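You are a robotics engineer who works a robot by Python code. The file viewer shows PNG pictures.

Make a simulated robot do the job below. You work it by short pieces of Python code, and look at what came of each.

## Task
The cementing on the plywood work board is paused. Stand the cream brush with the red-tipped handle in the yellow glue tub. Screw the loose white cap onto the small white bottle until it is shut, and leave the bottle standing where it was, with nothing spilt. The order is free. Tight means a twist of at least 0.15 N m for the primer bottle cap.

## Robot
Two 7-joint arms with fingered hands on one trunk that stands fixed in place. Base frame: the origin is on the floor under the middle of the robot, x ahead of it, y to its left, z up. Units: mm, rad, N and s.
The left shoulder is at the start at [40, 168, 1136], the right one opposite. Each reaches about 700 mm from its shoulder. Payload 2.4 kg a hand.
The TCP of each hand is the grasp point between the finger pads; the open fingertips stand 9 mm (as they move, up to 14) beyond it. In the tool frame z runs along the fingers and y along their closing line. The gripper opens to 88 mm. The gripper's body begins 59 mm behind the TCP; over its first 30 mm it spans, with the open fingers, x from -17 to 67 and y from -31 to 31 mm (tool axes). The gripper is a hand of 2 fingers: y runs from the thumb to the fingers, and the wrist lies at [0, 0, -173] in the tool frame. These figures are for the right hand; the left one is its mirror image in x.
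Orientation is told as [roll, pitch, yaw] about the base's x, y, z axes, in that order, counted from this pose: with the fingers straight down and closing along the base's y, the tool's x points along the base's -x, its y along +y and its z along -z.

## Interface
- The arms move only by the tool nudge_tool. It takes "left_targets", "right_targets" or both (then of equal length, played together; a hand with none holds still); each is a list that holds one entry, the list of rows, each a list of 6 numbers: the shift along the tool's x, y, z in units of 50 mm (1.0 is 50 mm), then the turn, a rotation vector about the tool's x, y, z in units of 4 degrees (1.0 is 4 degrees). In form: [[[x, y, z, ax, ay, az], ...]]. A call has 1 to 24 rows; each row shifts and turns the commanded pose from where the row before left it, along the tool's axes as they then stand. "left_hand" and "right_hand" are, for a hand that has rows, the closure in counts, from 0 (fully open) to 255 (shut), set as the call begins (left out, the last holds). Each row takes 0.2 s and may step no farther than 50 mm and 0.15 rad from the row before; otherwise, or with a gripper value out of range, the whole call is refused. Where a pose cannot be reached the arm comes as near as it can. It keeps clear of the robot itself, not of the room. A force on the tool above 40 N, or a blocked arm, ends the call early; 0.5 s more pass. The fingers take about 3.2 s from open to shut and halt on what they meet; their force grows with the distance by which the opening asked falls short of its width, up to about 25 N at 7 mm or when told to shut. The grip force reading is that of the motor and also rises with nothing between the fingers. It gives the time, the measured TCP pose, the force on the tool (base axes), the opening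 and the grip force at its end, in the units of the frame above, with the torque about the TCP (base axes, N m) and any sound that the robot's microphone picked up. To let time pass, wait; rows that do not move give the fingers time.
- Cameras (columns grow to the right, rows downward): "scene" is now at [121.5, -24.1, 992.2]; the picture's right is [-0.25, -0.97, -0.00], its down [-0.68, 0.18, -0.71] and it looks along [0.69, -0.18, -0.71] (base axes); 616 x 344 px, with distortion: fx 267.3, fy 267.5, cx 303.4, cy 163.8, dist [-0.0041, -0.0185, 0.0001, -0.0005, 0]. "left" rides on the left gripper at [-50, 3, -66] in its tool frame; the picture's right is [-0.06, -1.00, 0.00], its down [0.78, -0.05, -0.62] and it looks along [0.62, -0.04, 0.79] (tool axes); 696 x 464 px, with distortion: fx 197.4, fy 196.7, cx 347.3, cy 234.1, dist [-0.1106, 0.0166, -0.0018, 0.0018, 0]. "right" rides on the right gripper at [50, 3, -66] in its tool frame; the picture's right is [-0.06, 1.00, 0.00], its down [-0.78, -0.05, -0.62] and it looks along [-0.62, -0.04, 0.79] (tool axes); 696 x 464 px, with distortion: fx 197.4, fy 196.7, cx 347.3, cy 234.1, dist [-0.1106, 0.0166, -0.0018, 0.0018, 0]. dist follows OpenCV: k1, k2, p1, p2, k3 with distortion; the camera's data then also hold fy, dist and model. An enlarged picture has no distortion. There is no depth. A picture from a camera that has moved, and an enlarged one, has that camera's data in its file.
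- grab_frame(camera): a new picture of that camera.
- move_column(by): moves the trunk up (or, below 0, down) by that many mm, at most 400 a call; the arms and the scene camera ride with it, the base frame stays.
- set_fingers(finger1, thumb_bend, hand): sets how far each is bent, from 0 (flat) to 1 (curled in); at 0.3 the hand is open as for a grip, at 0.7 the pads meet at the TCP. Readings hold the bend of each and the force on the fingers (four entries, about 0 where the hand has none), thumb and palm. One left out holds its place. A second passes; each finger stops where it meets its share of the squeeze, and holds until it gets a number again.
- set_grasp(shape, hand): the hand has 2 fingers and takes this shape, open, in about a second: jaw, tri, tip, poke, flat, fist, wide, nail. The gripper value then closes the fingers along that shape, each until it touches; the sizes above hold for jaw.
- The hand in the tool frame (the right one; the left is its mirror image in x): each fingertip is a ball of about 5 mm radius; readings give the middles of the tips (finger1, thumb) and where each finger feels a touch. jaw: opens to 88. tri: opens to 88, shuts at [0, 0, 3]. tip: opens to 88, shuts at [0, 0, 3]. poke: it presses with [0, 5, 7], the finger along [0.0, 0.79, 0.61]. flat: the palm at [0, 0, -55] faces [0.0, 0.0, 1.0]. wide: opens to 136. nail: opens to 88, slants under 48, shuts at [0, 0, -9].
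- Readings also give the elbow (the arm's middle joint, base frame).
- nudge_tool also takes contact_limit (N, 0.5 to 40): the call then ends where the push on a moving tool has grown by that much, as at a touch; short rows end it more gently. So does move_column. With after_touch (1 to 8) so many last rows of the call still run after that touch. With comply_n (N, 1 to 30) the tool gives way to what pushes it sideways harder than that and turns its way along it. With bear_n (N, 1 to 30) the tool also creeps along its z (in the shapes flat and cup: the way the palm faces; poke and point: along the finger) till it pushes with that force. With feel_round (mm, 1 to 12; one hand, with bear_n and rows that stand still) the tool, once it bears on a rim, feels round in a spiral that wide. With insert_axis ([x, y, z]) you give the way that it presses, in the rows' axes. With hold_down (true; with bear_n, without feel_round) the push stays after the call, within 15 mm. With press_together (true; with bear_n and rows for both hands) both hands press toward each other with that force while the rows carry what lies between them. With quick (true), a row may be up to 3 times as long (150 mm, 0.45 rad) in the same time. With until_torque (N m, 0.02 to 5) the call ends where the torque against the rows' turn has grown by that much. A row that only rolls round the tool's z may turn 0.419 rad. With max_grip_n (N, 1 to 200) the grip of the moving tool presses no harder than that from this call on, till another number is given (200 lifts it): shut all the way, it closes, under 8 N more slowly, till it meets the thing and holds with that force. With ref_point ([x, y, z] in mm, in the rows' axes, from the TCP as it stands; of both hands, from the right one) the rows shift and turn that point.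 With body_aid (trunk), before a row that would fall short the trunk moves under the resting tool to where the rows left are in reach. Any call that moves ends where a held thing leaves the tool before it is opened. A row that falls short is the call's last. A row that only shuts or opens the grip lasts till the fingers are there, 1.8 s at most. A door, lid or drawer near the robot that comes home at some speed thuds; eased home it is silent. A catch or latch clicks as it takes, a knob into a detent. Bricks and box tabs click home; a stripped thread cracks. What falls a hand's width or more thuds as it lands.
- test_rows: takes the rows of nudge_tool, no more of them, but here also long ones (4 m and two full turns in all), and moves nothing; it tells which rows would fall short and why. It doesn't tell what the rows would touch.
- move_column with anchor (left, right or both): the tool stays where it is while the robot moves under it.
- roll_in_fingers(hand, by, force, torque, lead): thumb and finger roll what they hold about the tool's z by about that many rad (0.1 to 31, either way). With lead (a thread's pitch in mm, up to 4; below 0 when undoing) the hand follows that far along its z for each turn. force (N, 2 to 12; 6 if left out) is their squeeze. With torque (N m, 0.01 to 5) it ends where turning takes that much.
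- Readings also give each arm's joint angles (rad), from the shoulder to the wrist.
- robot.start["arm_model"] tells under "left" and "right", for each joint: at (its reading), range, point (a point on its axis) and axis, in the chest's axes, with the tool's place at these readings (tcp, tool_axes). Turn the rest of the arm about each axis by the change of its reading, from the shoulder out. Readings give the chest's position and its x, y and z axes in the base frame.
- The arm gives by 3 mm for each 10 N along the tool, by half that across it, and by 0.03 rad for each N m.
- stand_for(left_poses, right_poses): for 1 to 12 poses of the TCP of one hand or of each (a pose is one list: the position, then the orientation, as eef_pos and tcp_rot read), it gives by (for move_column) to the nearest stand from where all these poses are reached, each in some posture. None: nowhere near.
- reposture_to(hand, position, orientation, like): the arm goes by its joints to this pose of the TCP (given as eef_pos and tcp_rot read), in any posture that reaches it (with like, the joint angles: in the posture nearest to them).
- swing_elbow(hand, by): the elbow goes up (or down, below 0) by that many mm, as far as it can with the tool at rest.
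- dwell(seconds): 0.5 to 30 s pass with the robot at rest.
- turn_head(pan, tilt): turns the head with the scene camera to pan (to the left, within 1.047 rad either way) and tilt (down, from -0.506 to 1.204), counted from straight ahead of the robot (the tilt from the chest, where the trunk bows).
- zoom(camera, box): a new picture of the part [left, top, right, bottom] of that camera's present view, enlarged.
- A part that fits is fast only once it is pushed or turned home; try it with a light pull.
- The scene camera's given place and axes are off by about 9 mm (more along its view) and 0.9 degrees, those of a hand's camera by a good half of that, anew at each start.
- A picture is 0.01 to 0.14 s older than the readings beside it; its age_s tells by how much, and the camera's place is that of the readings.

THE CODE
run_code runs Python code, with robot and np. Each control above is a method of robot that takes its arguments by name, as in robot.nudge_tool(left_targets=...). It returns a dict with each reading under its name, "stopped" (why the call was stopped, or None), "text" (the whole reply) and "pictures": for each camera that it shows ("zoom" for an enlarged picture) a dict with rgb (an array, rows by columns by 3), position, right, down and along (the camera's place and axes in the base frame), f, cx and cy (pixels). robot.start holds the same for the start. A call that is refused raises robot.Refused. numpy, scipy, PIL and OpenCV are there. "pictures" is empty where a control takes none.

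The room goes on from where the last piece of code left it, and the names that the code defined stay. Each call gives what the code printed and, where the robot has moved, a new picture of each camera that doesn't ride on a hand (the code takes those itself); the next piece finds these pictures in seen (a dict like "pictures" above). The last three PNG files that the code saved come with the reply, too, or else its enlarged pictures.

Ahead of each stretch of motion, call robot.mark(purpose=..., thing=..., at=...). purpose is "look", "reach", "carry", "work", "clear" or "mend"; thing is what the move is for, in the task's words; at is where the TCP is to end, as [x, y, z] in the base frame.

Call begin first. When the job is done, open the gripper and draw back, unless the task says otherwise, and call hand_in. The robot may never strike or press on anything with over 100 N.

Request:
begin()

```text
The code runs in /workdir/runs/start0.
time: 0.0
left_eef_pos: [356.7, 14.7, 1022.2]
left_tcp_rot: [0.002, 0.001, 0.0]
left_wrist_force: [0.3, -0.2, -1.9]
left_ft_torque: [0.0, 0.01, -0.01]
left_finger_gap: 87.8
left_grasp_force: 0.1
left_shape: jaw
left_bend: [0.3, 0.3]
left_finger forces: [0.0, 0.1, 0.0, 0.0, 0.0, 0.0]
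left_fingertips: [[0.8, 48.9, 2.8], [0.5, -49.9, 3.8]]
left_joint angles: [1.436, 0.349, -1.093, 1.864, 1.482, -2.012, 3.016]
left_elbow: [299.7, 235.6, 1092.0]
right_eef_pos: [266.9, -309.9, 914.8]
right_tcp_rot: [0.0, 0.001, 0.0]
right_wrist_force: [1.2, -1.4, -0.2]
right_ft_torque: [0.0, -0.01, 0.03]
right_finger_gap: 87.7
right_grasp_force: 0.0
right_shape: jaw
right_bend: [0.3, 0.3]
right_finger forces: [0.0, 0.0, 0.0, 0.0, 0.0, 0.1]
right_fingertips: [[0.1, 49.2, 4.5], [-0.2, -49.4, 3.0]]
right_joint angles: [-0.325, 1.386, 0.302, 2.274, 1.368, -1.599, -0.935]
right_elbow: [47.2, -435.8, 1088.8]
trunk travel left (down, up): [-366.0, 484.0]
chest position: [23.4, -2.2, 1136.7]
chest axes: [[0.9967, 0.0001, -0.0816], [0.0, 1.0, 0.0013], [0.0816, -0.0013, 0.9967]]
head pan, tilt: [-0.255, 0.782]
at 0 s; pictures: scene
```

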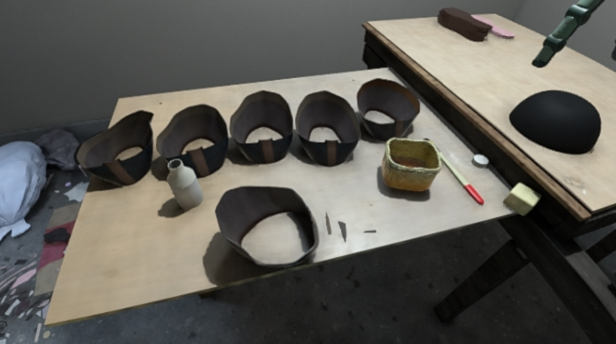

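```python
from PIL import Image
import json
print(robot.start.keys())
print(json.dumps(robot.start['arm_model'],default=lambda o:o.tolist()))
p=robot.start['pictures']['scene']
print({k:v for k,v in p.items() if k!='rgb'})
def save(p,n,s=1):
    im=Image.fromarray(np.array(p['rgb']).astype(np.uint8))
    if s!=1: im=im.resize((int(im.width*s),int(im.height*s)),Image.LANCZOS)
    im.save(n)
save(p,'s.png',2)
L0=robot.grab_frame(camera='left')['pictures']['left']
R0=robot.grab_frame(camera='right')['pictures']['right']
save(L0,'l.png',2);save(R0,'r.png',2)
for q in (L0,R0): print({k:v for k,v in q.items() if k!='rgb'})
```

```text
dict_keys(['stopped', 'text', 'time', 'left_eef_pos', 'left_tcp_rot', 'left_wrist_force', 'left_ft_torque', 'left_finger_gap', 'left_grasp_force', 'left_shape', 'left_bend', 'left_finger forces', 'left_fingertips', 'left_joint angles', 'left_elbow', 'right_eef_pos', 'right_tcp_rot', 'right_wrist_force', 'right_ft_torque', 'right_finger_gap', 'right_grasp_force', 'right_shape', 'right_bend', 'right_finger forces', 'right_fingertips', 'right_joint angles', 'right_elbow', 'trunk travel left (down, up)', 'chest position', 'chest axes', 'head pan, tilt', 'pictures', 'arm_model'])
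{"left": {"at": [1.43641, 0.34976, -1.09188, 1.86401, 1.48213, -2.01184, 3.01628], "range": [[-1.15192, 2.96706], [-0.40143, 2.56563], [-2.56563, 2.56563], [0.03491, 2.51327], [-2.86234, 2.86234], [-2.00713, 2.00713], [-3.00197, 3.00197]], "point": [[16.6, 105.2, 0.1], [16.6, 169.3, 0.0], [92.2, 197.1, -10.0], [278.4, 239.0, -21.9], [311.9, 169.8, 12.9], [325.0, 17.6, 86.9], [329.6, 17.5, 32.1]], "axis": [[-0.0001, -1.0, 0.0013], [0.1311, 0.0013, 0.9914], [-0.9314, -0.3424, 0.1236], [0.0402, -0.4341, -0.9], [-0.0771, 0.8967, -0.4359], [-0.9887, -0.125, -0.0822], [-0.083, 0.0013, 0.9965]], "slides": [false, false, false, false, false, false, false], "tcp": [339.4, 17.3, -85.6], "tool_axes": [[-0.9965, -0.0001, -0.083], [0.0, 1.0, -0.0013], [0.083, -0.0013, -0.9965]]}, "right": {"at": [-0.32498, 1.38544, 0.30177, 2.27329, 1.36869, -1.59855, -0.93497], "range": [[-1.15192, 2.96706], [-0.40143, 2.56563], [-2.56563, 2.56563], [0.03491, 2.51327], [-2.86234, 2.86234], [-2.00713, 2.00713], [-3.00197, 3.00197]], "point": [[16.6, -102.3, 0.3], [16.6, -166.4, 0.4], [11.9, -246.1, -13.7], [28.2, -433.7, -47.2], [108.6, -407.9, -43.9], [244.3, -307.2, -28.1], [248.9, -307.4, -82.9]], "axis": [[-0.0001, -1.0, 0.0013], [-0.9486, 0.0005, 0.3164], [-0.0584, -0.9831, -0.1736], [0.015, -0.1748, 0.9845], [0.7996, 0.5933, 0.0932], [0.5911, -0.8049, 0.0521], [0.0837, -0.003, -0.9965]], "slides": [false, false, false, false, false, false, false], "tcp": [258.8, -307.7, -200.5], "tool_axes": [[-0.9965, 0.0005, -0.0837], [0.0007, 1.0, -0.003], [0.0837, -0.003, -0.9965]]}}
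{'position': array([121.5, -24.1, 992.2]), 'right': array([-2.519e-01, -9.678e-01, -5.000e-04]), 'down': array([-0.6835,  0.1782, -0.7079]), 'along': array([ 0.6851, -0.1779, -0.7063]), 'f': 267.3, 'cx': 303.4, 'cy': 163.8, 'fy': 267.5, 'dist': array([-0.0041, -0.0185,  0.0001, -0.0005,  0.    ]), 'model': 'radial', 'age_s': 0.047}
{'position': array([ 408.7,   18. , 1087.6]), 'right': array([ 0.0633, -0.998 , -0.0033]), 'down': array([-0.7838, -0.0518,  0.6188]), 'along': array([-0.6178, -0.0366, -0.7854]), 'f': 197.4, 'cx': 347.3, 'cy': 234.1, 'fy': 196.7, 'dist': array([-0.1106,  0.0166, -0.0018,  0.0018,  0.    ]), 'model': 'radial', 'age_s': 0.037}
{'position': array([ 217.2, -307.5,  980.1]), 'right': array([6.46e-02, 9.98e-01, 9.00e-04]), 'down': array([ 0.7846, -0.0513,  0.6179]), 'along': array([ 0.6167, -0.0392, -0.7862]), 'f': 197.4, 'cx': 347.3, 'cy': 234.1, 'fy': 196.7, 'dist': array([-0.1106,  0.0166, -0.0018,  0.0018,  0.    ]), 'model': 'radial', 'age_s': 0.028}
at 0 s; pictures: s.png, l.png, r.png
```

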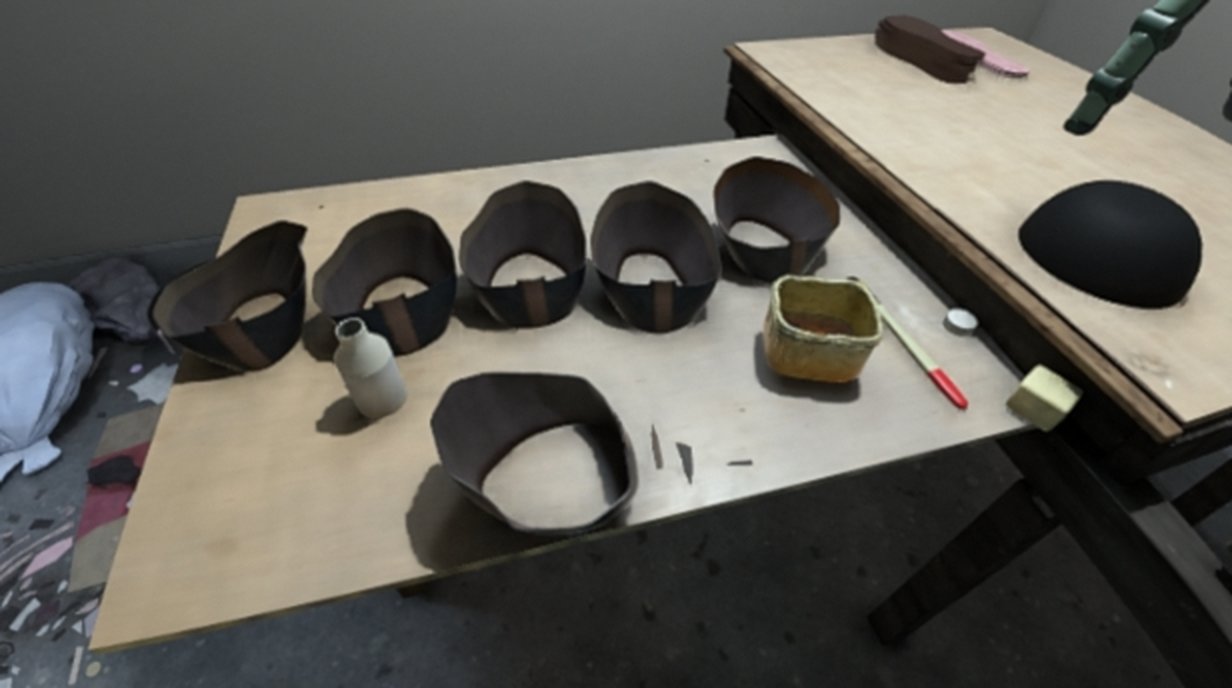

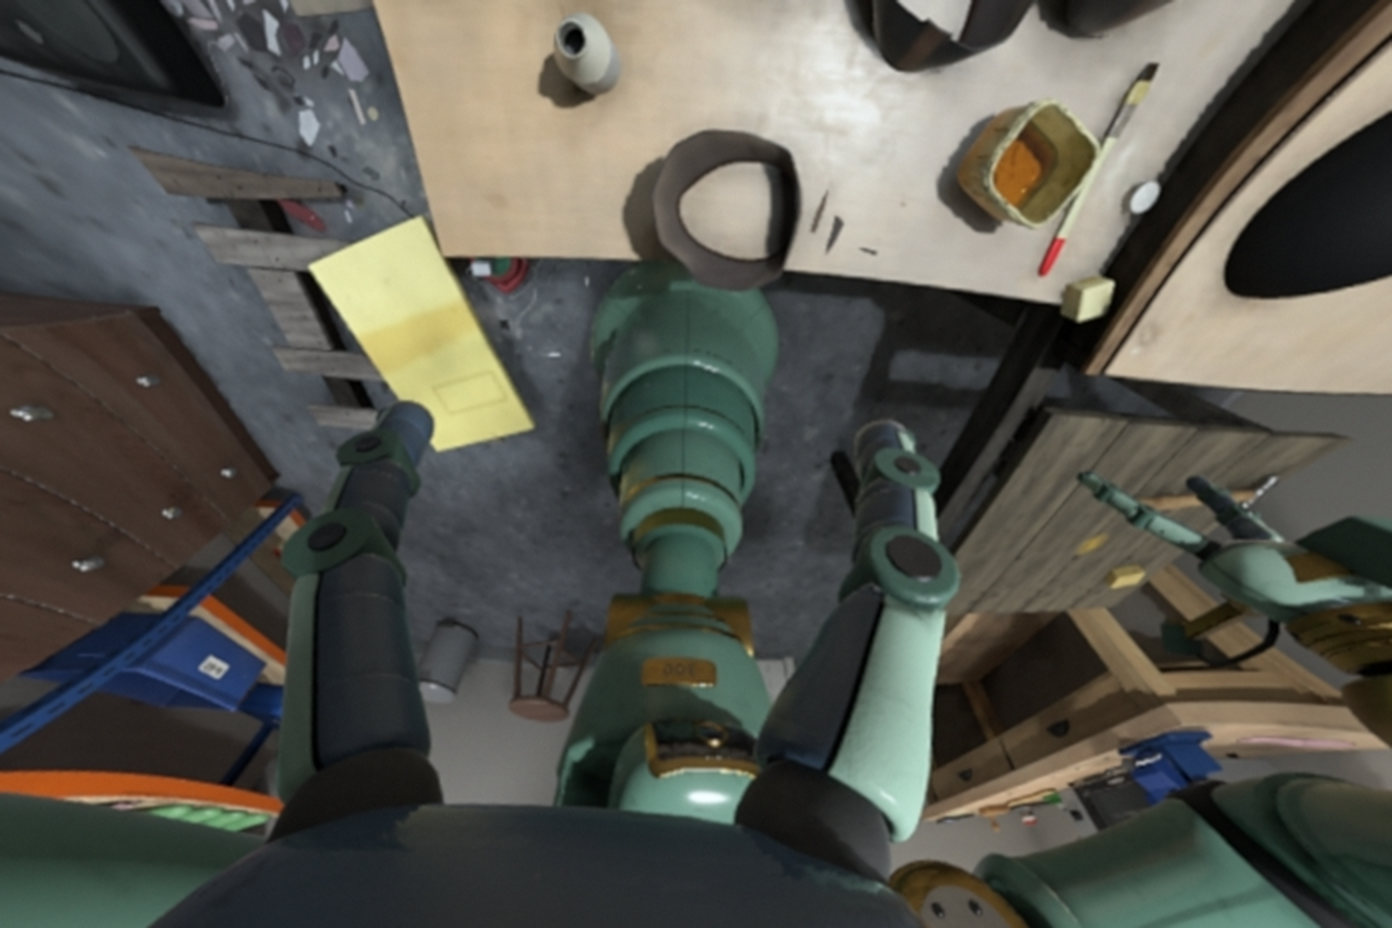

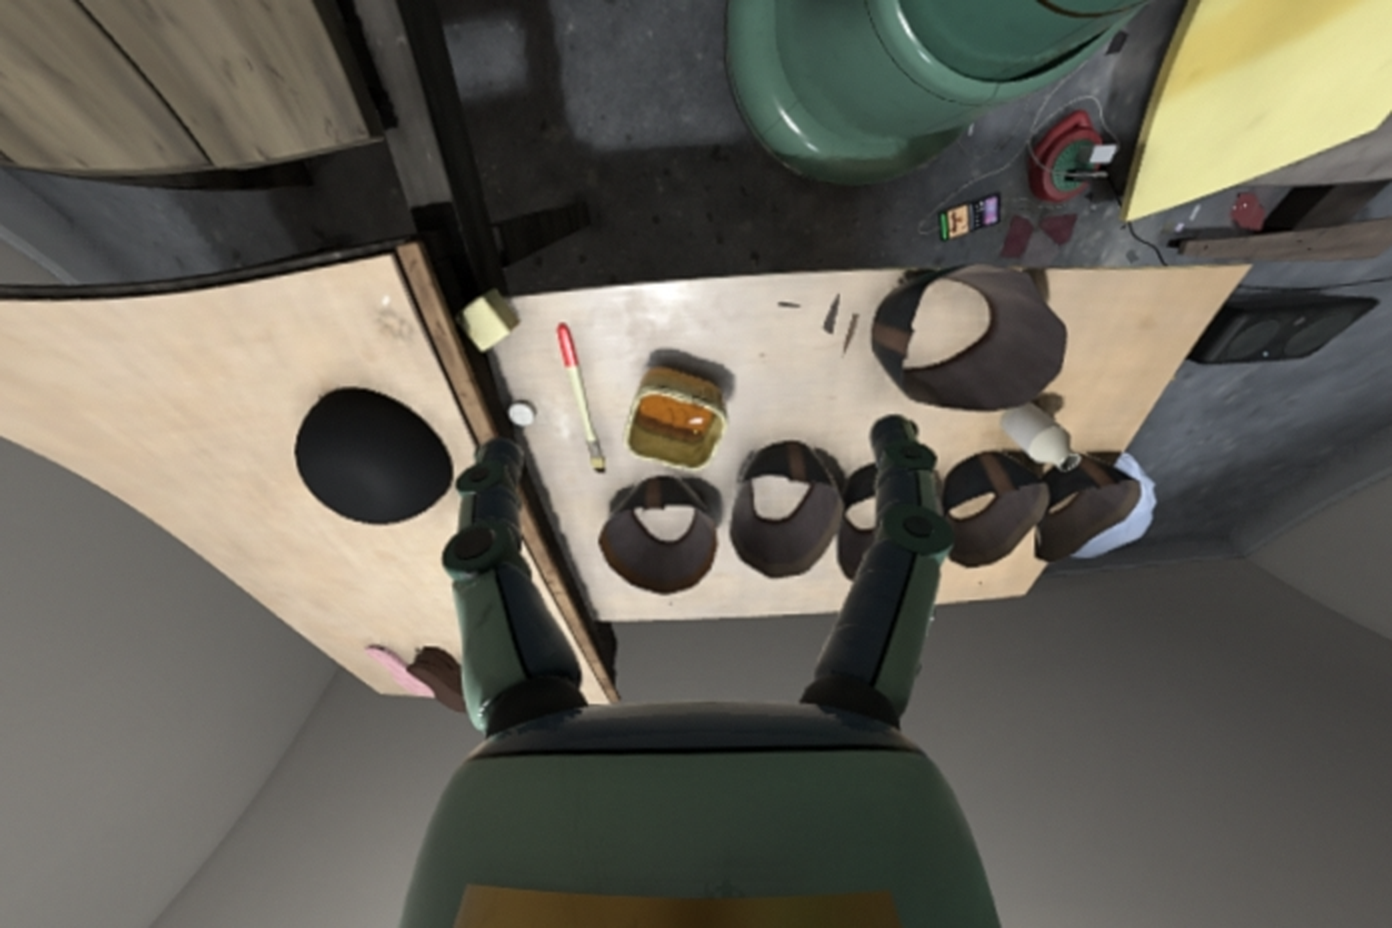

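```python
def zoom(cam,box,n=None,s=1):
    p=robot.zoom(camera=cam,box=box)['pictures']['zoom']
    if n: save(p,n,s)
    return p
Zs1=zoom('scene',[140,140,240,220],'a.png')
Zs2=zoom('scene',[370,120,550,230],'b.png')
Zr2=zoom('right',[220,135,380,255],'c.png')
for q in (Zs1,Zs2,Zr2): print(np.shape(q['rgb']),{k:v for k,v in q.items() if k!='rgb'})
```

```text
(346, 616, 3) {'position': array([121.5, -24.1, 992.2]), 'right': array([-2.519e-01, -9.678e-01, -5.000e-04]), 'down': array([-0.6835,  0.1782, -0.7079]), 'along': array([ 0.6851, -0.1779, -0.7063]), 'f': 1153.0, 'cx': 798.4, 'cy': 103.0, 'age_s': 0.047}
(346, 616, 3) {'position': array([121.5, -24.1, 992.2]), 'right': array([-2.519e-01, -9.678e-01, -5.000e-04]), 'down': array([-0.6835,  0.1782, -0.7079]), 'along': array([ 0.6851, -0.1779, -0.7063]), 'f': 824.4, 'cx': -183.9, 'cy': 137.9, 'age_s': 0.047}
(460, 696, 3) {'position': array([ 217.2, -307.5,  980.1]), 'right': array([6.46e-02, 9.98e-01, 9.00e-04]), 'down': array([ 0.7846, -0.0513,  0.6179]), 'along': array([ 0.6167, -0.0392, -0.7862]), 'f': 699.5, 'cx': 533.5, 'cy': 380.7, 'age_s': 0.028}
at 0 s; pictures: a.png, b.png, c.png
```

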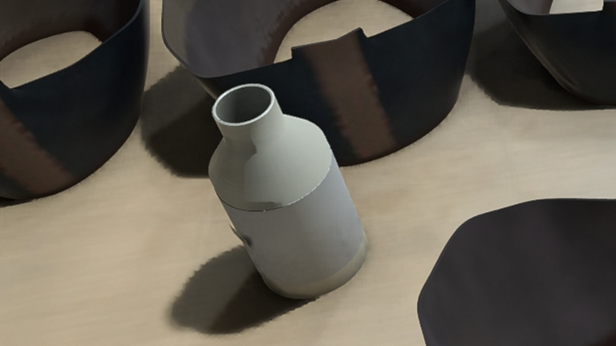

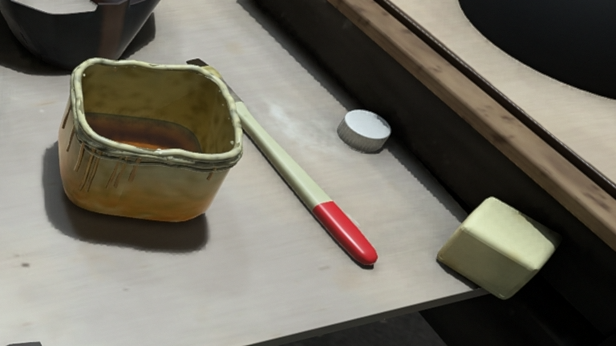

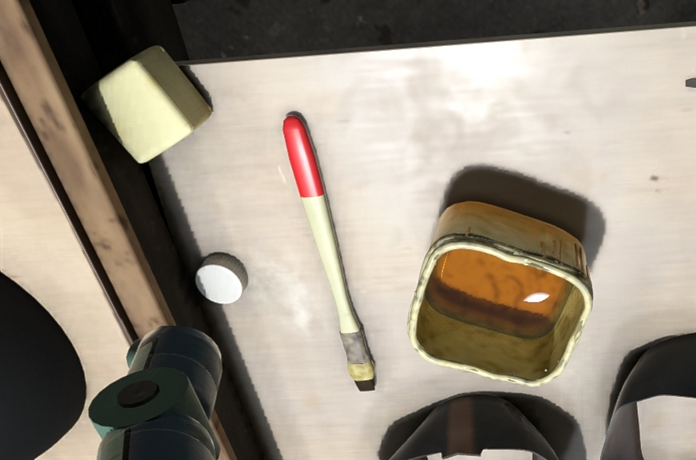

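```python
Zl1=zoom('left',[250,0,340,60],'a.png')
Zl2=zoom('left',[440,20,640,170],'b.png')
Zr1=zoom('right',[470,180,570,250],'c.png')
for q in (Zl1,Zl2,Zr1): print(np.shape(q['rgb']),{k:v for k,v in q.items() if k!='rgb'})
```

```text
(460, 696, 3) {'position': array([ 408.7,   18. , 1087.6]), 'right': array([ 0.0633, -0.998 , -0.0033]), 'down': array([-0.7838, -0.0518,  0.6188]), 'along': array([-0.6178, -0.0366, -0.7854]), 'f': 1008.9, 'cx': 670.2, 'cy': 1434.8, 'age_s': 0.037}
(460, 696, 3) {'position': array([ 408.7,   18. , 1087.6]), 'right': array([ 0.0633, -0.998 , -0.0033]), 'down': array([-0.7838, -0.0518,  0.6188]), 'along': array([-0.6178, -0.0366, -0.7854]), 'f': 471.3, 'cx': -189.0, 'cy': 618.2, 'age_s': 0.037}
(460, 696, 3) {'position': array([ 217.2, -307.5,  980.1]), 'right': array([6.46e-02, 9.98e-01, 9.00e-04]), 'down': array([ 0.7846, -0.0513,  0.6179]), 'along': array([ 0.6167, -0.0392, -0.7862]), 'f': 1053.8, 'cx': -682.8, 'cy': 345.3, 'age_s': 0.028}
at 0 s; pictures: a.png, b.png, c.png
```

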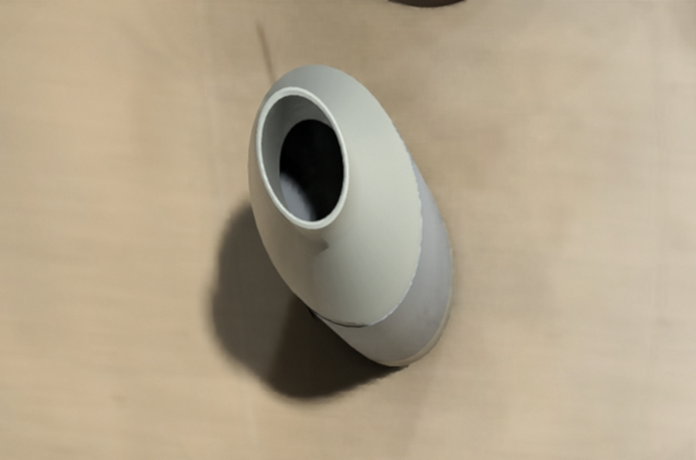

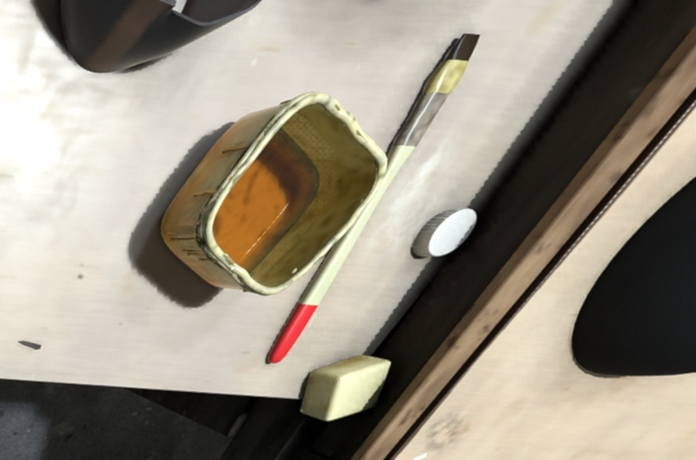

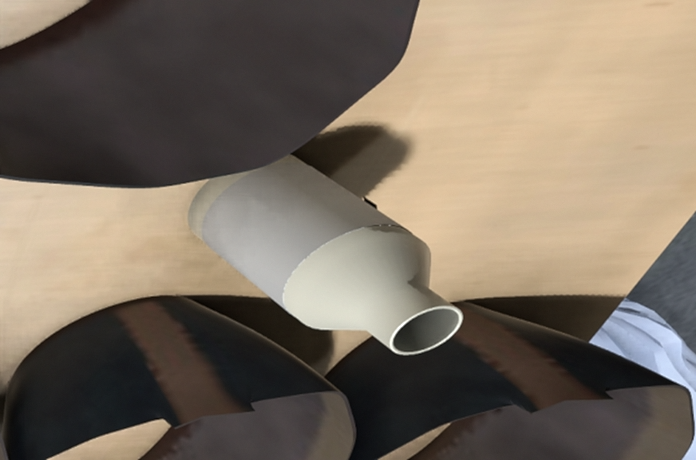

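```python
import cv2
from scipy.spatial.transform import Rotation as Rot
from scipy.optimize import least_squares
np.set_printoptions(precision=3,suppress=True,linewidth=160)
S0=robot.start['pictures']['scene']
def camR(p):
    M=np.array([p['right'],p['down'],p['along']]).T
    u,s,v=np.linalg.svd(M); return u@v
def ray(p,uv):
    if 'dist' in p:
        K=np.array([[p['f'],0,p['cx']],[0,p['fy'],p['cy']],[0,0,1.]])
        xy=cv2.undistortPointsIter(np.array([[uv]],float),K,np.array(p['dist'],float),None,None,(3,100,1e-9))[0,0]
    else: xy=np.array([(uv[0]-p['cx'])/p['f'],(uv[1]-p['cy'])/p['f']])
    d=camR(p)@np.array([xy[0],xy[1],1]); return np.array(p['position'],float),d/np.linalg.norm(d)
def proj(p,X):
    X=np.atleast_2d(np.array(X,float)); c=(X-p['position'])@camR(p)
    if 'dist' in p:
        K=np.array([[p['f'],0,p['cx']],[0,p['fy'],p['cy']],[0,0,1.]])
        return cv2.projectPoints(c,np.zeros(3),np.zeros(3),K,np.array(p['dist'],float))[0][:,0]
    return c[:,:2]/c[:,2:]*p['f']+[p['cx'],p['cy']]
def tri(*obs):
    A=np.zeros((3,3));b=np.zeros(3);rs=[ray(p,uv) for p,uv in obs]
    for o,d in rs:
        M=np.eye(3)-np.outer(d,d);A+=M;b+=M@o
    X=np.linalg.solve(A,b)
    return X,np.array([np.linalg.norm(np.cross(X-o,d)) for o,d in rs])
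def onz(p,uv,z):
    o,d=ray(p,uv); return o+d*(z-o[2])/d[2]
pts={
'mouth':[(Zs1,(243.5,104.5)),(Zl1,(302.5,158)),(Zr1,(426.5,330))],
'captop':[(Zs2,(367.5,124)),(Zl2,(452.5,233)),(Zr2,(219,284))],
'redtip':[(Zs2,(372,261)),(Zl2,(273,361)),(Zr2,(291.5,117))],
'redborder':[(Zs2,(323,205)),(Zl2,(308,304)),(Zr2,(312,196))],
'bristle':[(Zs2,(193,61)),(Zl2,(471,35)),(Zr2,(367,390))],
'speck':[(Zs2,(25,265)),(Zl2,(80.5,276.5)),(Zr2,(654.5,178))],
}
for k,v in pts.items():
    print(k,*tri(*v))
    for i,j in((0,1),(0,2),(1,2)): print('    ',*tri(v[i],v[j]))
```

```text
mouth [506.77  121.378 647.758] [7.914 6.6   6.007]
     [506.401 120.018 654.716] [6.32 6.32]
     [497.325 110.36  656.382] [4.555 4.555]
     [509.644 131.439 635.476] [0.359 0.359]
captop [ 453.112 -543.092  553.299] [2.768 2.408 1.219]
     [ 453.309 -542.046  554.522] [2.502 2.502]
     [ 448.779 -538.782  560.404] [0.892 0.892]
     [ 454.238 -545.334  548.261] [0.277 0.277]
redtip [ 346.505 -462.718  544.394] [3.566 3.723 1.879]
     [ 346.709 -458.855  548.174] [3.332 3.332]
     [ 344.271 -460.673  551.272] [1.512 1.512]
     [ 346.58  -465.97   535.924] [0.84 0.84]
redborder [ 396.01  -462.663  545.833] [3.377 3.921 1.392]
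     [ 395.439 -458.6    549.626] [3.393 3.393]
     [ 393.91  -461.409  551.611] [1.138 1.138]
     [ 396.689 -465.153  538.762] [1.519 1.519]
bristle [ 561.74  -463.787  544.524] [3.918 2.971 1.802]
     [ 562.728 -464.623  544.542] [3.35 3.35]
     [ 553.186 -459.178  554.401] [1.11 1.11]
     [ 563.961 -464.791  539.149] [0.139 0.139]
speck [ 402.711 -238.816  540.61 ] [4.911 4.268 3.06 ]
     [ 402.706 -235.985  546.207] [4.042 4.042]
     [ 399.563 -240.051  547.653] [2.819 2.819]
     [ 402.968 -238.438  531.71 ] [0.33 0.33]
at 0 s; pictures: none, as the robot has not moved
```

```python
R0m=np.diag([-1.,1,-1])
def rpy2R(rpy): return Rot.from_euler('xyz',rpy).as_matrix()@R0m
def R2rpy(R): return Rot.from_matrix(R@R0m.T).as_euler('xyz')
def Rzy(z,y):
    z=np.array(z,float);z/=np.linalg.norm(z);y=np.array(y,float);y-=z*(y@z);y/=np.linalg.norm(y)
    return np.array([np.cross(y,z),y,z]).T
def pose(p,R): return [float(x) for x in list(p)+list(R2rpy(R))]
d=np.radians
tests={
'brush':dict(right_poses=[[380,-464,545,0,-0.6,0]]),
'cap':dict(right_poses=[[453,-543,548,0,0,-1.57]]),
'bottle':dict(right_poses=[[507,121,655,0,0,y] for y in (0,1.5,3,-1.5)]),
'hold':dict(left_poses=[pose([507,121,575],Rzy([0.5,-0.7,-0.45],[0.7,0.5,0]))]),
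}
for k,v in tests.items():
    r=robot.stand_for(**v);print(k,r['text'])
Zs3=zoom('scene',[372,130,452,200],'a.png',2)
Zr3=zoom('right',[300,172,380,242],'b.png',2)
Zl3=zoom('left',[470,42,560,120],'c.png',2)
```

```text
brush by: -300.0
cap by: None
bottle by: None
hold by: -300.0
at 0 s; pictures: scene, a.png, b.png, c.png
```

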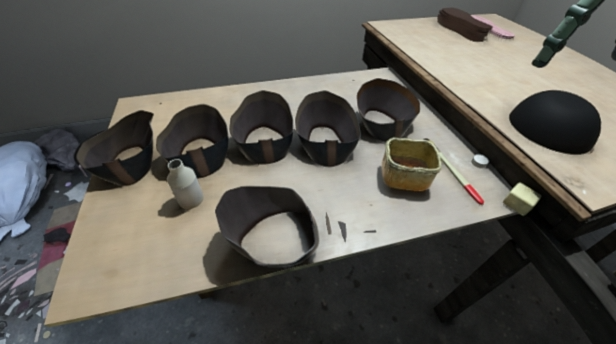

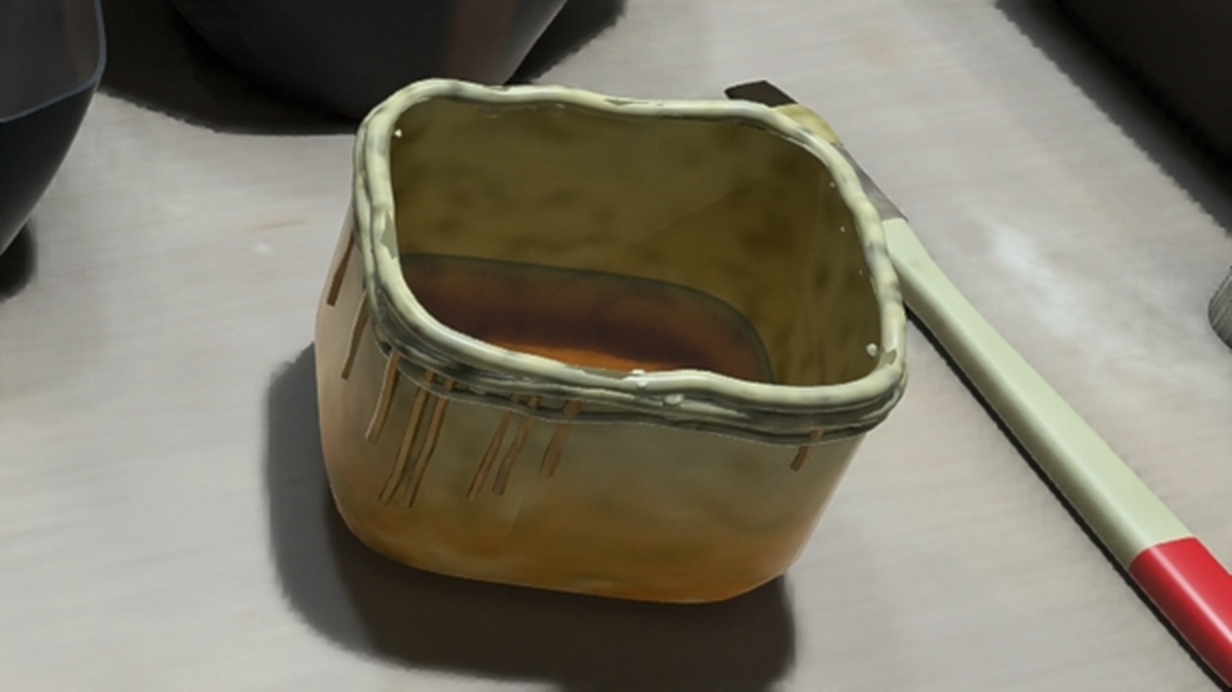

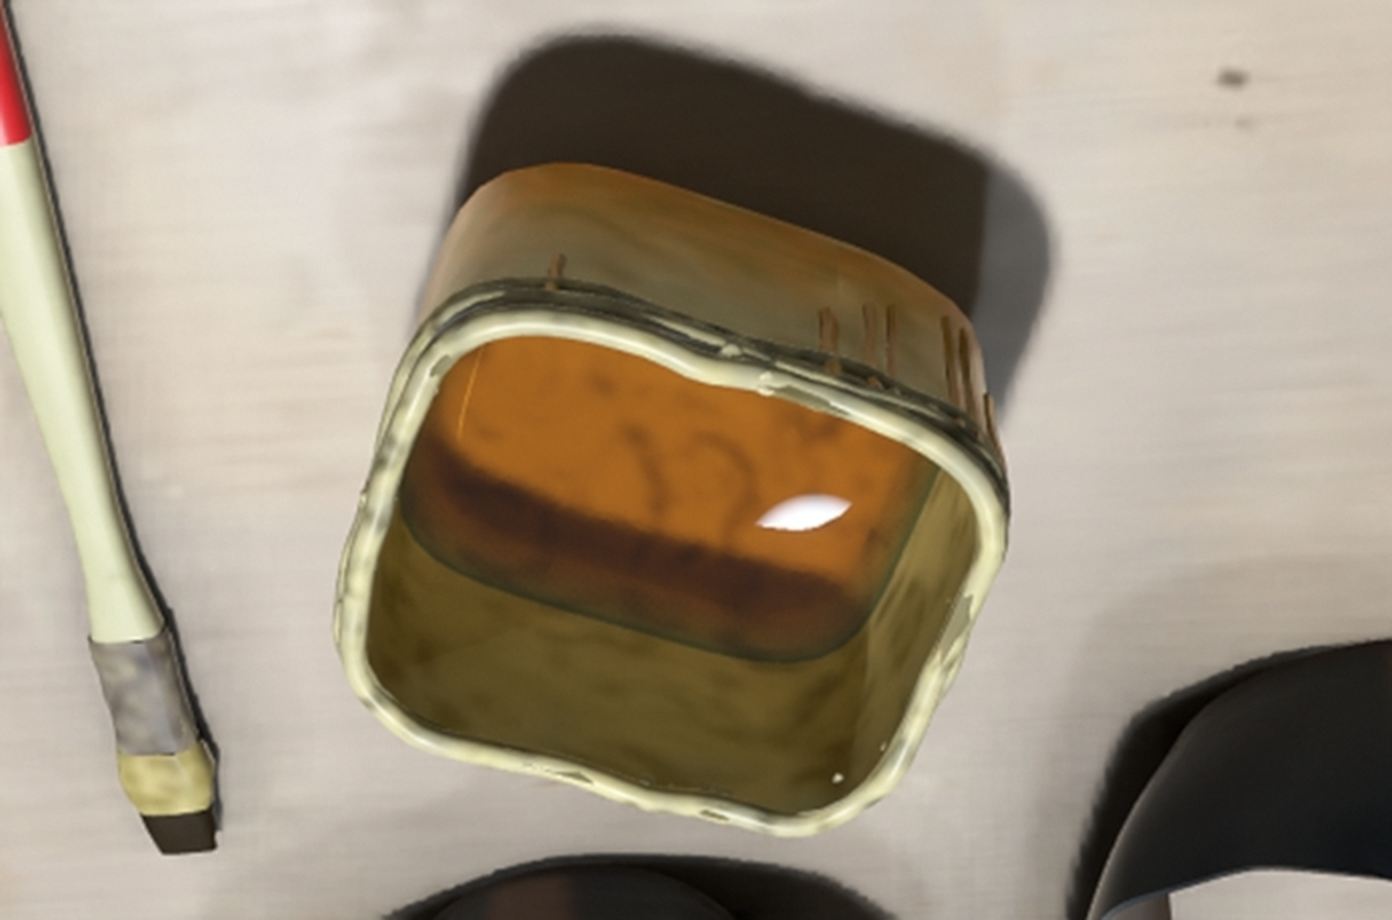

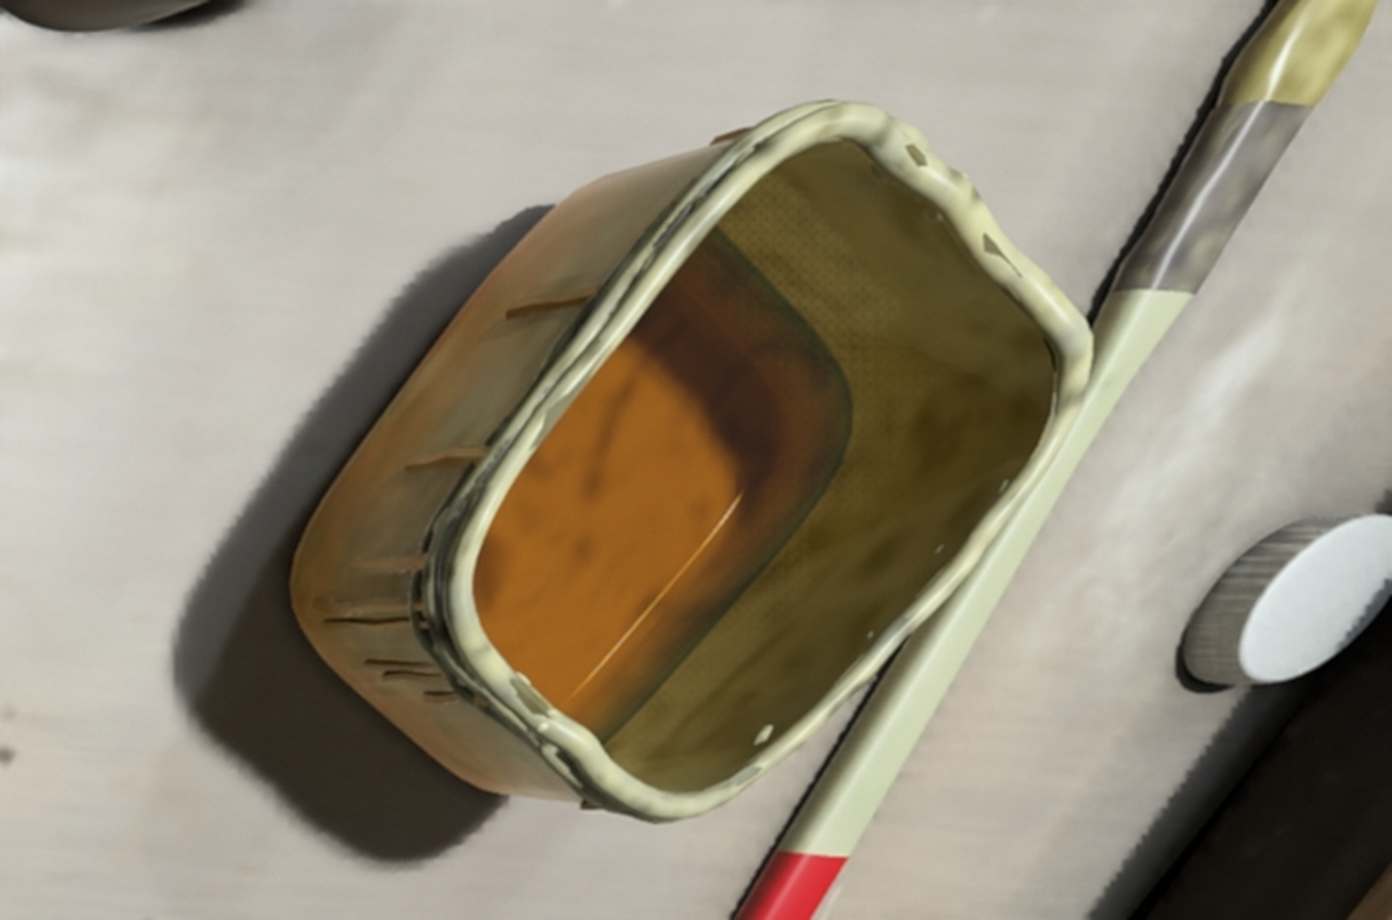

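```python
h=lambda u,v:((u+.5)/2-.5,(v+.5)/2-.5)
pts.update({
'rimblob':[(Zs3,h(640,377)),(Zr3,h(768,382)),(Zl3,h(520,684))],
'rimblob2':[(Zs3,h(672,399)),(Zr3,h(730,350)),(Zl3,h(548,750))],
'rimfar':[(Zs3,h(618,101)),(Zr3,h(577,776)),(Zl3,h(992,244))],
'dripend':[(Zs3,h(797,468)),(Zr3,h(558,257))],
'tablecorner_near':[(S0,h(1166,442)),(R0,h(416,241)),(L0,h(1086,372))],
'tablecorner_far':[(S0,h(725,48)),(R0,h(625,707))],
'board_nl':[(S0,h(90,648)),(R0,h(1251,265)),(L0,h(444,256))],
'board_fl':[(S0,h(238,197)),(R0,h(1027,595))],
'speck_fl':[(S0,h(321,206)),(R0,h(981,583))],
'speck_fr':[(S0,h(707,160)),(R0,h(670,603))],
})
for k,v in pts.items(): print(k,*tri(*v))
for y in np.arange(-180,180,30):
    print(y,[robot.stand_for(right_poses=[list(p)+[0,0,float(d(y))]])['text'] for p in ([453,-543,548],[507,121,650],[507,121,690],[380,-464,545])],robot.stand_for(left_poses=[[507,121,650,0,0,float(d(y))]])['text'])
```

```text
mouth [506.77  121.378 647.758] [7.914 6.6   6.007]
captop [ 453.112 -543.092  553.299] [2.768 2.408 1.219]
redtip [ 346.505 -462.718  544.394] [3.566 3.723 1.879]
redborder [ 396.01  -462.663  545.833] [3.377 3.921 1.392]
bristle [ 561.74  -463.787  544.524] [3.918 2.971 1.802]
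speck [ 402.711 -238.816  540.61 ] [4.911 4.268 3.06 ]
rimblob [ 422.408 -324.394  606.281] [8.297 2.747 7.743]
rimblob2 [ 412.394 -329.189  611.783] [3.819 2.143 3.376]
rimfar [ 495.415 -364.678  614.033] [4.013 2.357 2.994]
dripend [ 399.805 -356.651  600.107] [1.914 1.914]
tablecorner_near [ 239.146 -559.993  600.679] [1.656 1.298 2.034]
tablecorner_far [1141.1   -524.406  649.549] [2.188 2.188]
board_nl [314.637 336.6   541.045] [9.112 8.366 7.349]
board_fl [920.197 326.227 571.592] [7.432 7.432]
speck_fl [872.337 206.926 564.623] [8.392 8.392]
speck_fr [ 886.653 -398.29   552.876] [4.84 4.84]
-180 ['by: None', 'by: None', 'by: None', 'by: -300.0'] by: -300.0
-150 ['by: None', 'by: None', 'by: None', 'by: -300.0'] by: -300.0
-120 ['by: None', 'by: None', 'by: None', 'by: -300.0'] by: -300.0
-90 ['by: None', 'by: None', 'by: None', 'by: -300.0'] by: -300.0
-60 ['by: None', 'by: None', 'by: None', 'by: -300.0'] by: -300.0
-30 ['by: None', 'by: None', 'by: None', 'by: -300.0'] by: -300.0
0 ['by: None', 'by: None', 'by: None', 'by: -300.0'] by: -300.0
30 ['by: None', 'by: None', 'by: None', 'by: -300.0'] by: -300.0
60 ['by: None', 'by: None', 'by: None', 'by: -300.0'] by: -300.0
90 ['by: None', 'by: None', 'by: None', 'by: -300.0'] by: -300.0
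120 ['by: None', 'by: None', 'by: None', 'by: -300.0'] by: -300.0
150 ['by: None', 'by: None', 'by: None', 'by: -300.0'] by: -300.0
at 0 s; pictures: scene
```

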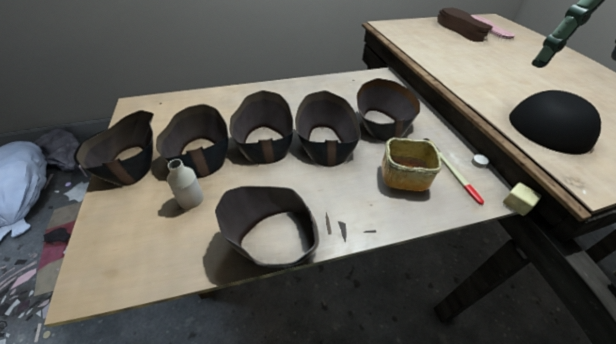

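```python
AM=robot.start['arm_model']
def fk(hand,q,chest):
    m=AM[hand];T=np.eye(4);P=[];A=[]
    for i in range(7):
        a=np.array(m['axis'][i],float);a/=np.linalg.norm(a);p=np.array(m['point'][i],float)
        P.append(T[:3,:3]@p+T[:3,3]);A.append(T[:3,:3]@a)
        R=Rot.from_rotvec(a*(q[i]-m['at'][i])).as_matrix();Ti=np.eye(4);Ti[:3,:3]=R;Ti[:3,3]=p-R@p;T=T@Ti
    cp,cR=chest
    tcp=T[:3,:3]@np.array(m['tcp'])+T[:3,3];R=T[:3,:3]@np.array(m['tool_axes']).T
    return cp+cR@tcp,cR@R,np.array(P)@cR.T+cp,np.array(A)@cR.T
def chest_of(r): return np.array(r['chest position'],float),np.array(r['chest axes'],float).T
st=robot.start
for hd in('left','right'):
    p,R,P,A=fk(hd,st[hd+'_joint angles'],chest_of(st));print(p,R2rpy(R),P,np.linalg.norm(P[3]-P[1]),np.linalg.norm(P[5]-P[3]))
for z in (550,600,650,750,850,950):
  for y in (-168,-543,121):
    lo,hi=300,700
    for i in range(8):
        m=(lo+hi)/2
        r=robot.stand_for(right_poses=[[m,y,z,0,0,0]])
        if r['by'] is None: hi=m
        else: lo=m;by=r['by']
    print(z,y,lo,by,np.linalg.norm([lo-40,y+168,z+173-1136-by]))
```

```text
[ 354.478   15.069 1023.328] [ 0.001 -0.001 -0.001] [[  39.953  103.002 1135.582]
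 [  39.945  167.102 1135.566]
 [ 114.494  194.864 1119.431]
 [ 299.127  236.644 1092.32 ]
 [ 335.315  167.339 1124.093]
 [ 354.323   14.963 1196.435]
 [ 354.397   14.992 1141.44 ]] 271.8115826606757 251.05449923753477
[ 264.998 -309.669  915.501] [-0.003 -0.002  0.   ] [[  39.97  -104.499 1135.511]
 [  39.978 -168.599 1135.528]
 [  34.16  -248.289 1121.795]
 [  47.714 -435.86  1086.934]
 [ 128.096 -409.988 1083.711]
 [ 264.548 -309.173 1088.515]
 [ 264.682 -309.372 1033.521]] 271.7532506210052 251.13583889174373
550 -168 581.25 -300.0 552.9200326448663
550 -543 403.125 -300.0 534.091533002537
550 121 417.1875 -200.0 520.7306502946125
600 -168 589.0625 -300.0 552.6650241387182
600 -543 417.1875 -300.0 535.5972462179487
600 121 360.9375 -100.0 505.6588562521673
650 -168 593.75 -300.0 553.9025749172863
650 -543 421.875 -300.0 535.3713810290946
650 121 396.875 -100.0 506.2111867837375
750 -168 584.375 -300.0 551.2831764392961
750 -543 409.375 -300.0 533.5090351859095
750 121 382.8125 0.0 496.39743165758824
850 -168 560.9375 -200.0 528.1523254765144
850 -543 385.9375 -200.0 517.5584545790456
850 121 451.5625 -300.0 536.538620610157
950 -168 542.1875 -100.0 509.66781844280695
950 -543 367.1875 -100.0 505.21842816374976
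950 121 376.5625 -300.0 528.3600253674099
at 0 s; pictures: scene
```

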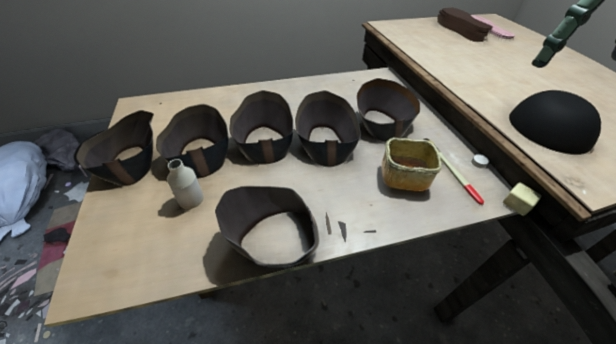

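```python
cmd={hd:(np.array(st[hd+'_eef_pos'],float),rpy2R(st[hd+'_tcp_rot'])) for hd in('left','right')}
def rows_from(poses,start):
    p0,R0_=start;rows=[]
    for p,R in poses:
        rows.append([float(x) for x in list(R0_.T@(np.array(p)-p0)/50)+list(np.degrees(Rot.from_matrix(R0_.T@R).as_rotvec())/4)])
        p0,R0_=np.array(p,float),R
    return rows
def test(hd,poses):
    r=robot.test_rows(**{hd+'_targets':[rows_from(poses,cmd[hd])]});return r['text']
print(test('right',[([453,-543,548],rpy2R([0,0,-1.57]))]))
print(test('right',[([507,121,650],rpy2R([0,0,0]))]))
print(test('right',[([507,121,650],rpy2R([0,0,1.0]))]))
print(test('left',[([507,121,650],rpy2R([0,0,-1.0]))]))
print(test('right',[([480,100,650],rpy2R([0,0,0]))]))
```

```text
right hand would fall short: row 1 (row 1: the arm is stretched; short by 180.0 mm and 0.611 rad; the last pose is in reach with the trunk moved by -350.0 mm; with body_aid the robot looks for a place from which the rows are in reach)
right fingertips at the last pose, as now bent (base frame): [[501.0, -543.0, 545.0], [403.0, -543.0, 546.0]]
right hand would fall short: row 1 (row 1: the arm is stretched; short by 123.0 mm and 0.0 rad; the last pose is in reach with the trunk moved by -350.0 mm; with body_aid the robot looks for a place from which the rows are in reach)
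right fingertips at the last pose, as now bent (base frame): [[507.0, 170.0, 646.0], [507.0, 72.0, 647.0]]
right hand would fall short: row 1 (row 1: the arm is stretched; short by 123.0 mm and 0.227 rad; the last pose is in reach with the trunk moved by -350.0 mm; with body_aid the robot looks for a place from which the rows are in reach)
right fingertips at the last pose, as now bent (base frame): [[465.0, 147.0, 646.0], [548.0, 94.0, 647.0]]
left hand would fall short: row 1 (row 1: the arm is stretched; short by 52.0 mm and 0.122 rad; the last pose is in reach with the trunk moved by -150.0 mm; with body_aid the robot looks for a place from which the rows are in reach)
left fingertips at the last pose, as now bent (base frame): [[548.0, 148.0, 648.0], [465.0, 94.0, 648.0]]
right hand would fall short: row 1 (row 1: the arm is stretched; short by 91.0 mm and 0.0 rad; no clear posture reaches the last pose from here; with body_aid the robot looks for a place from which the rows are in reach)
right fingertips at the last pose, as now bent (base frame): [[480.0, 149.0, 646.0], [480.0, 51.0, 647.0]]
at 0 s; pictures: scene
```

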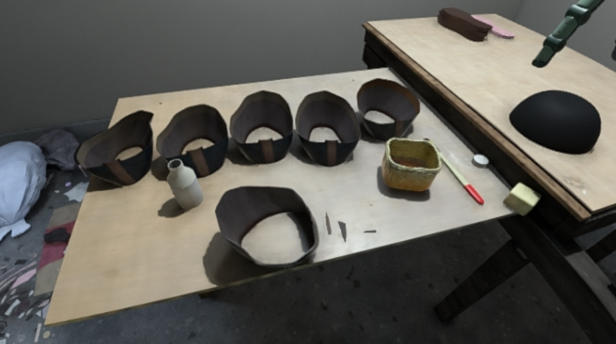

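```python
Zs4=zoom('scene',[70,90,330,280],'a.png',2)
Zl4=zoom('left',[240,0,450,150],'b.png',2)
Zr4=zoom('right',[400,120,610,300],'c.png',2)
```

```text
at 0 s; pictures: a.png, b.png, c.png
```

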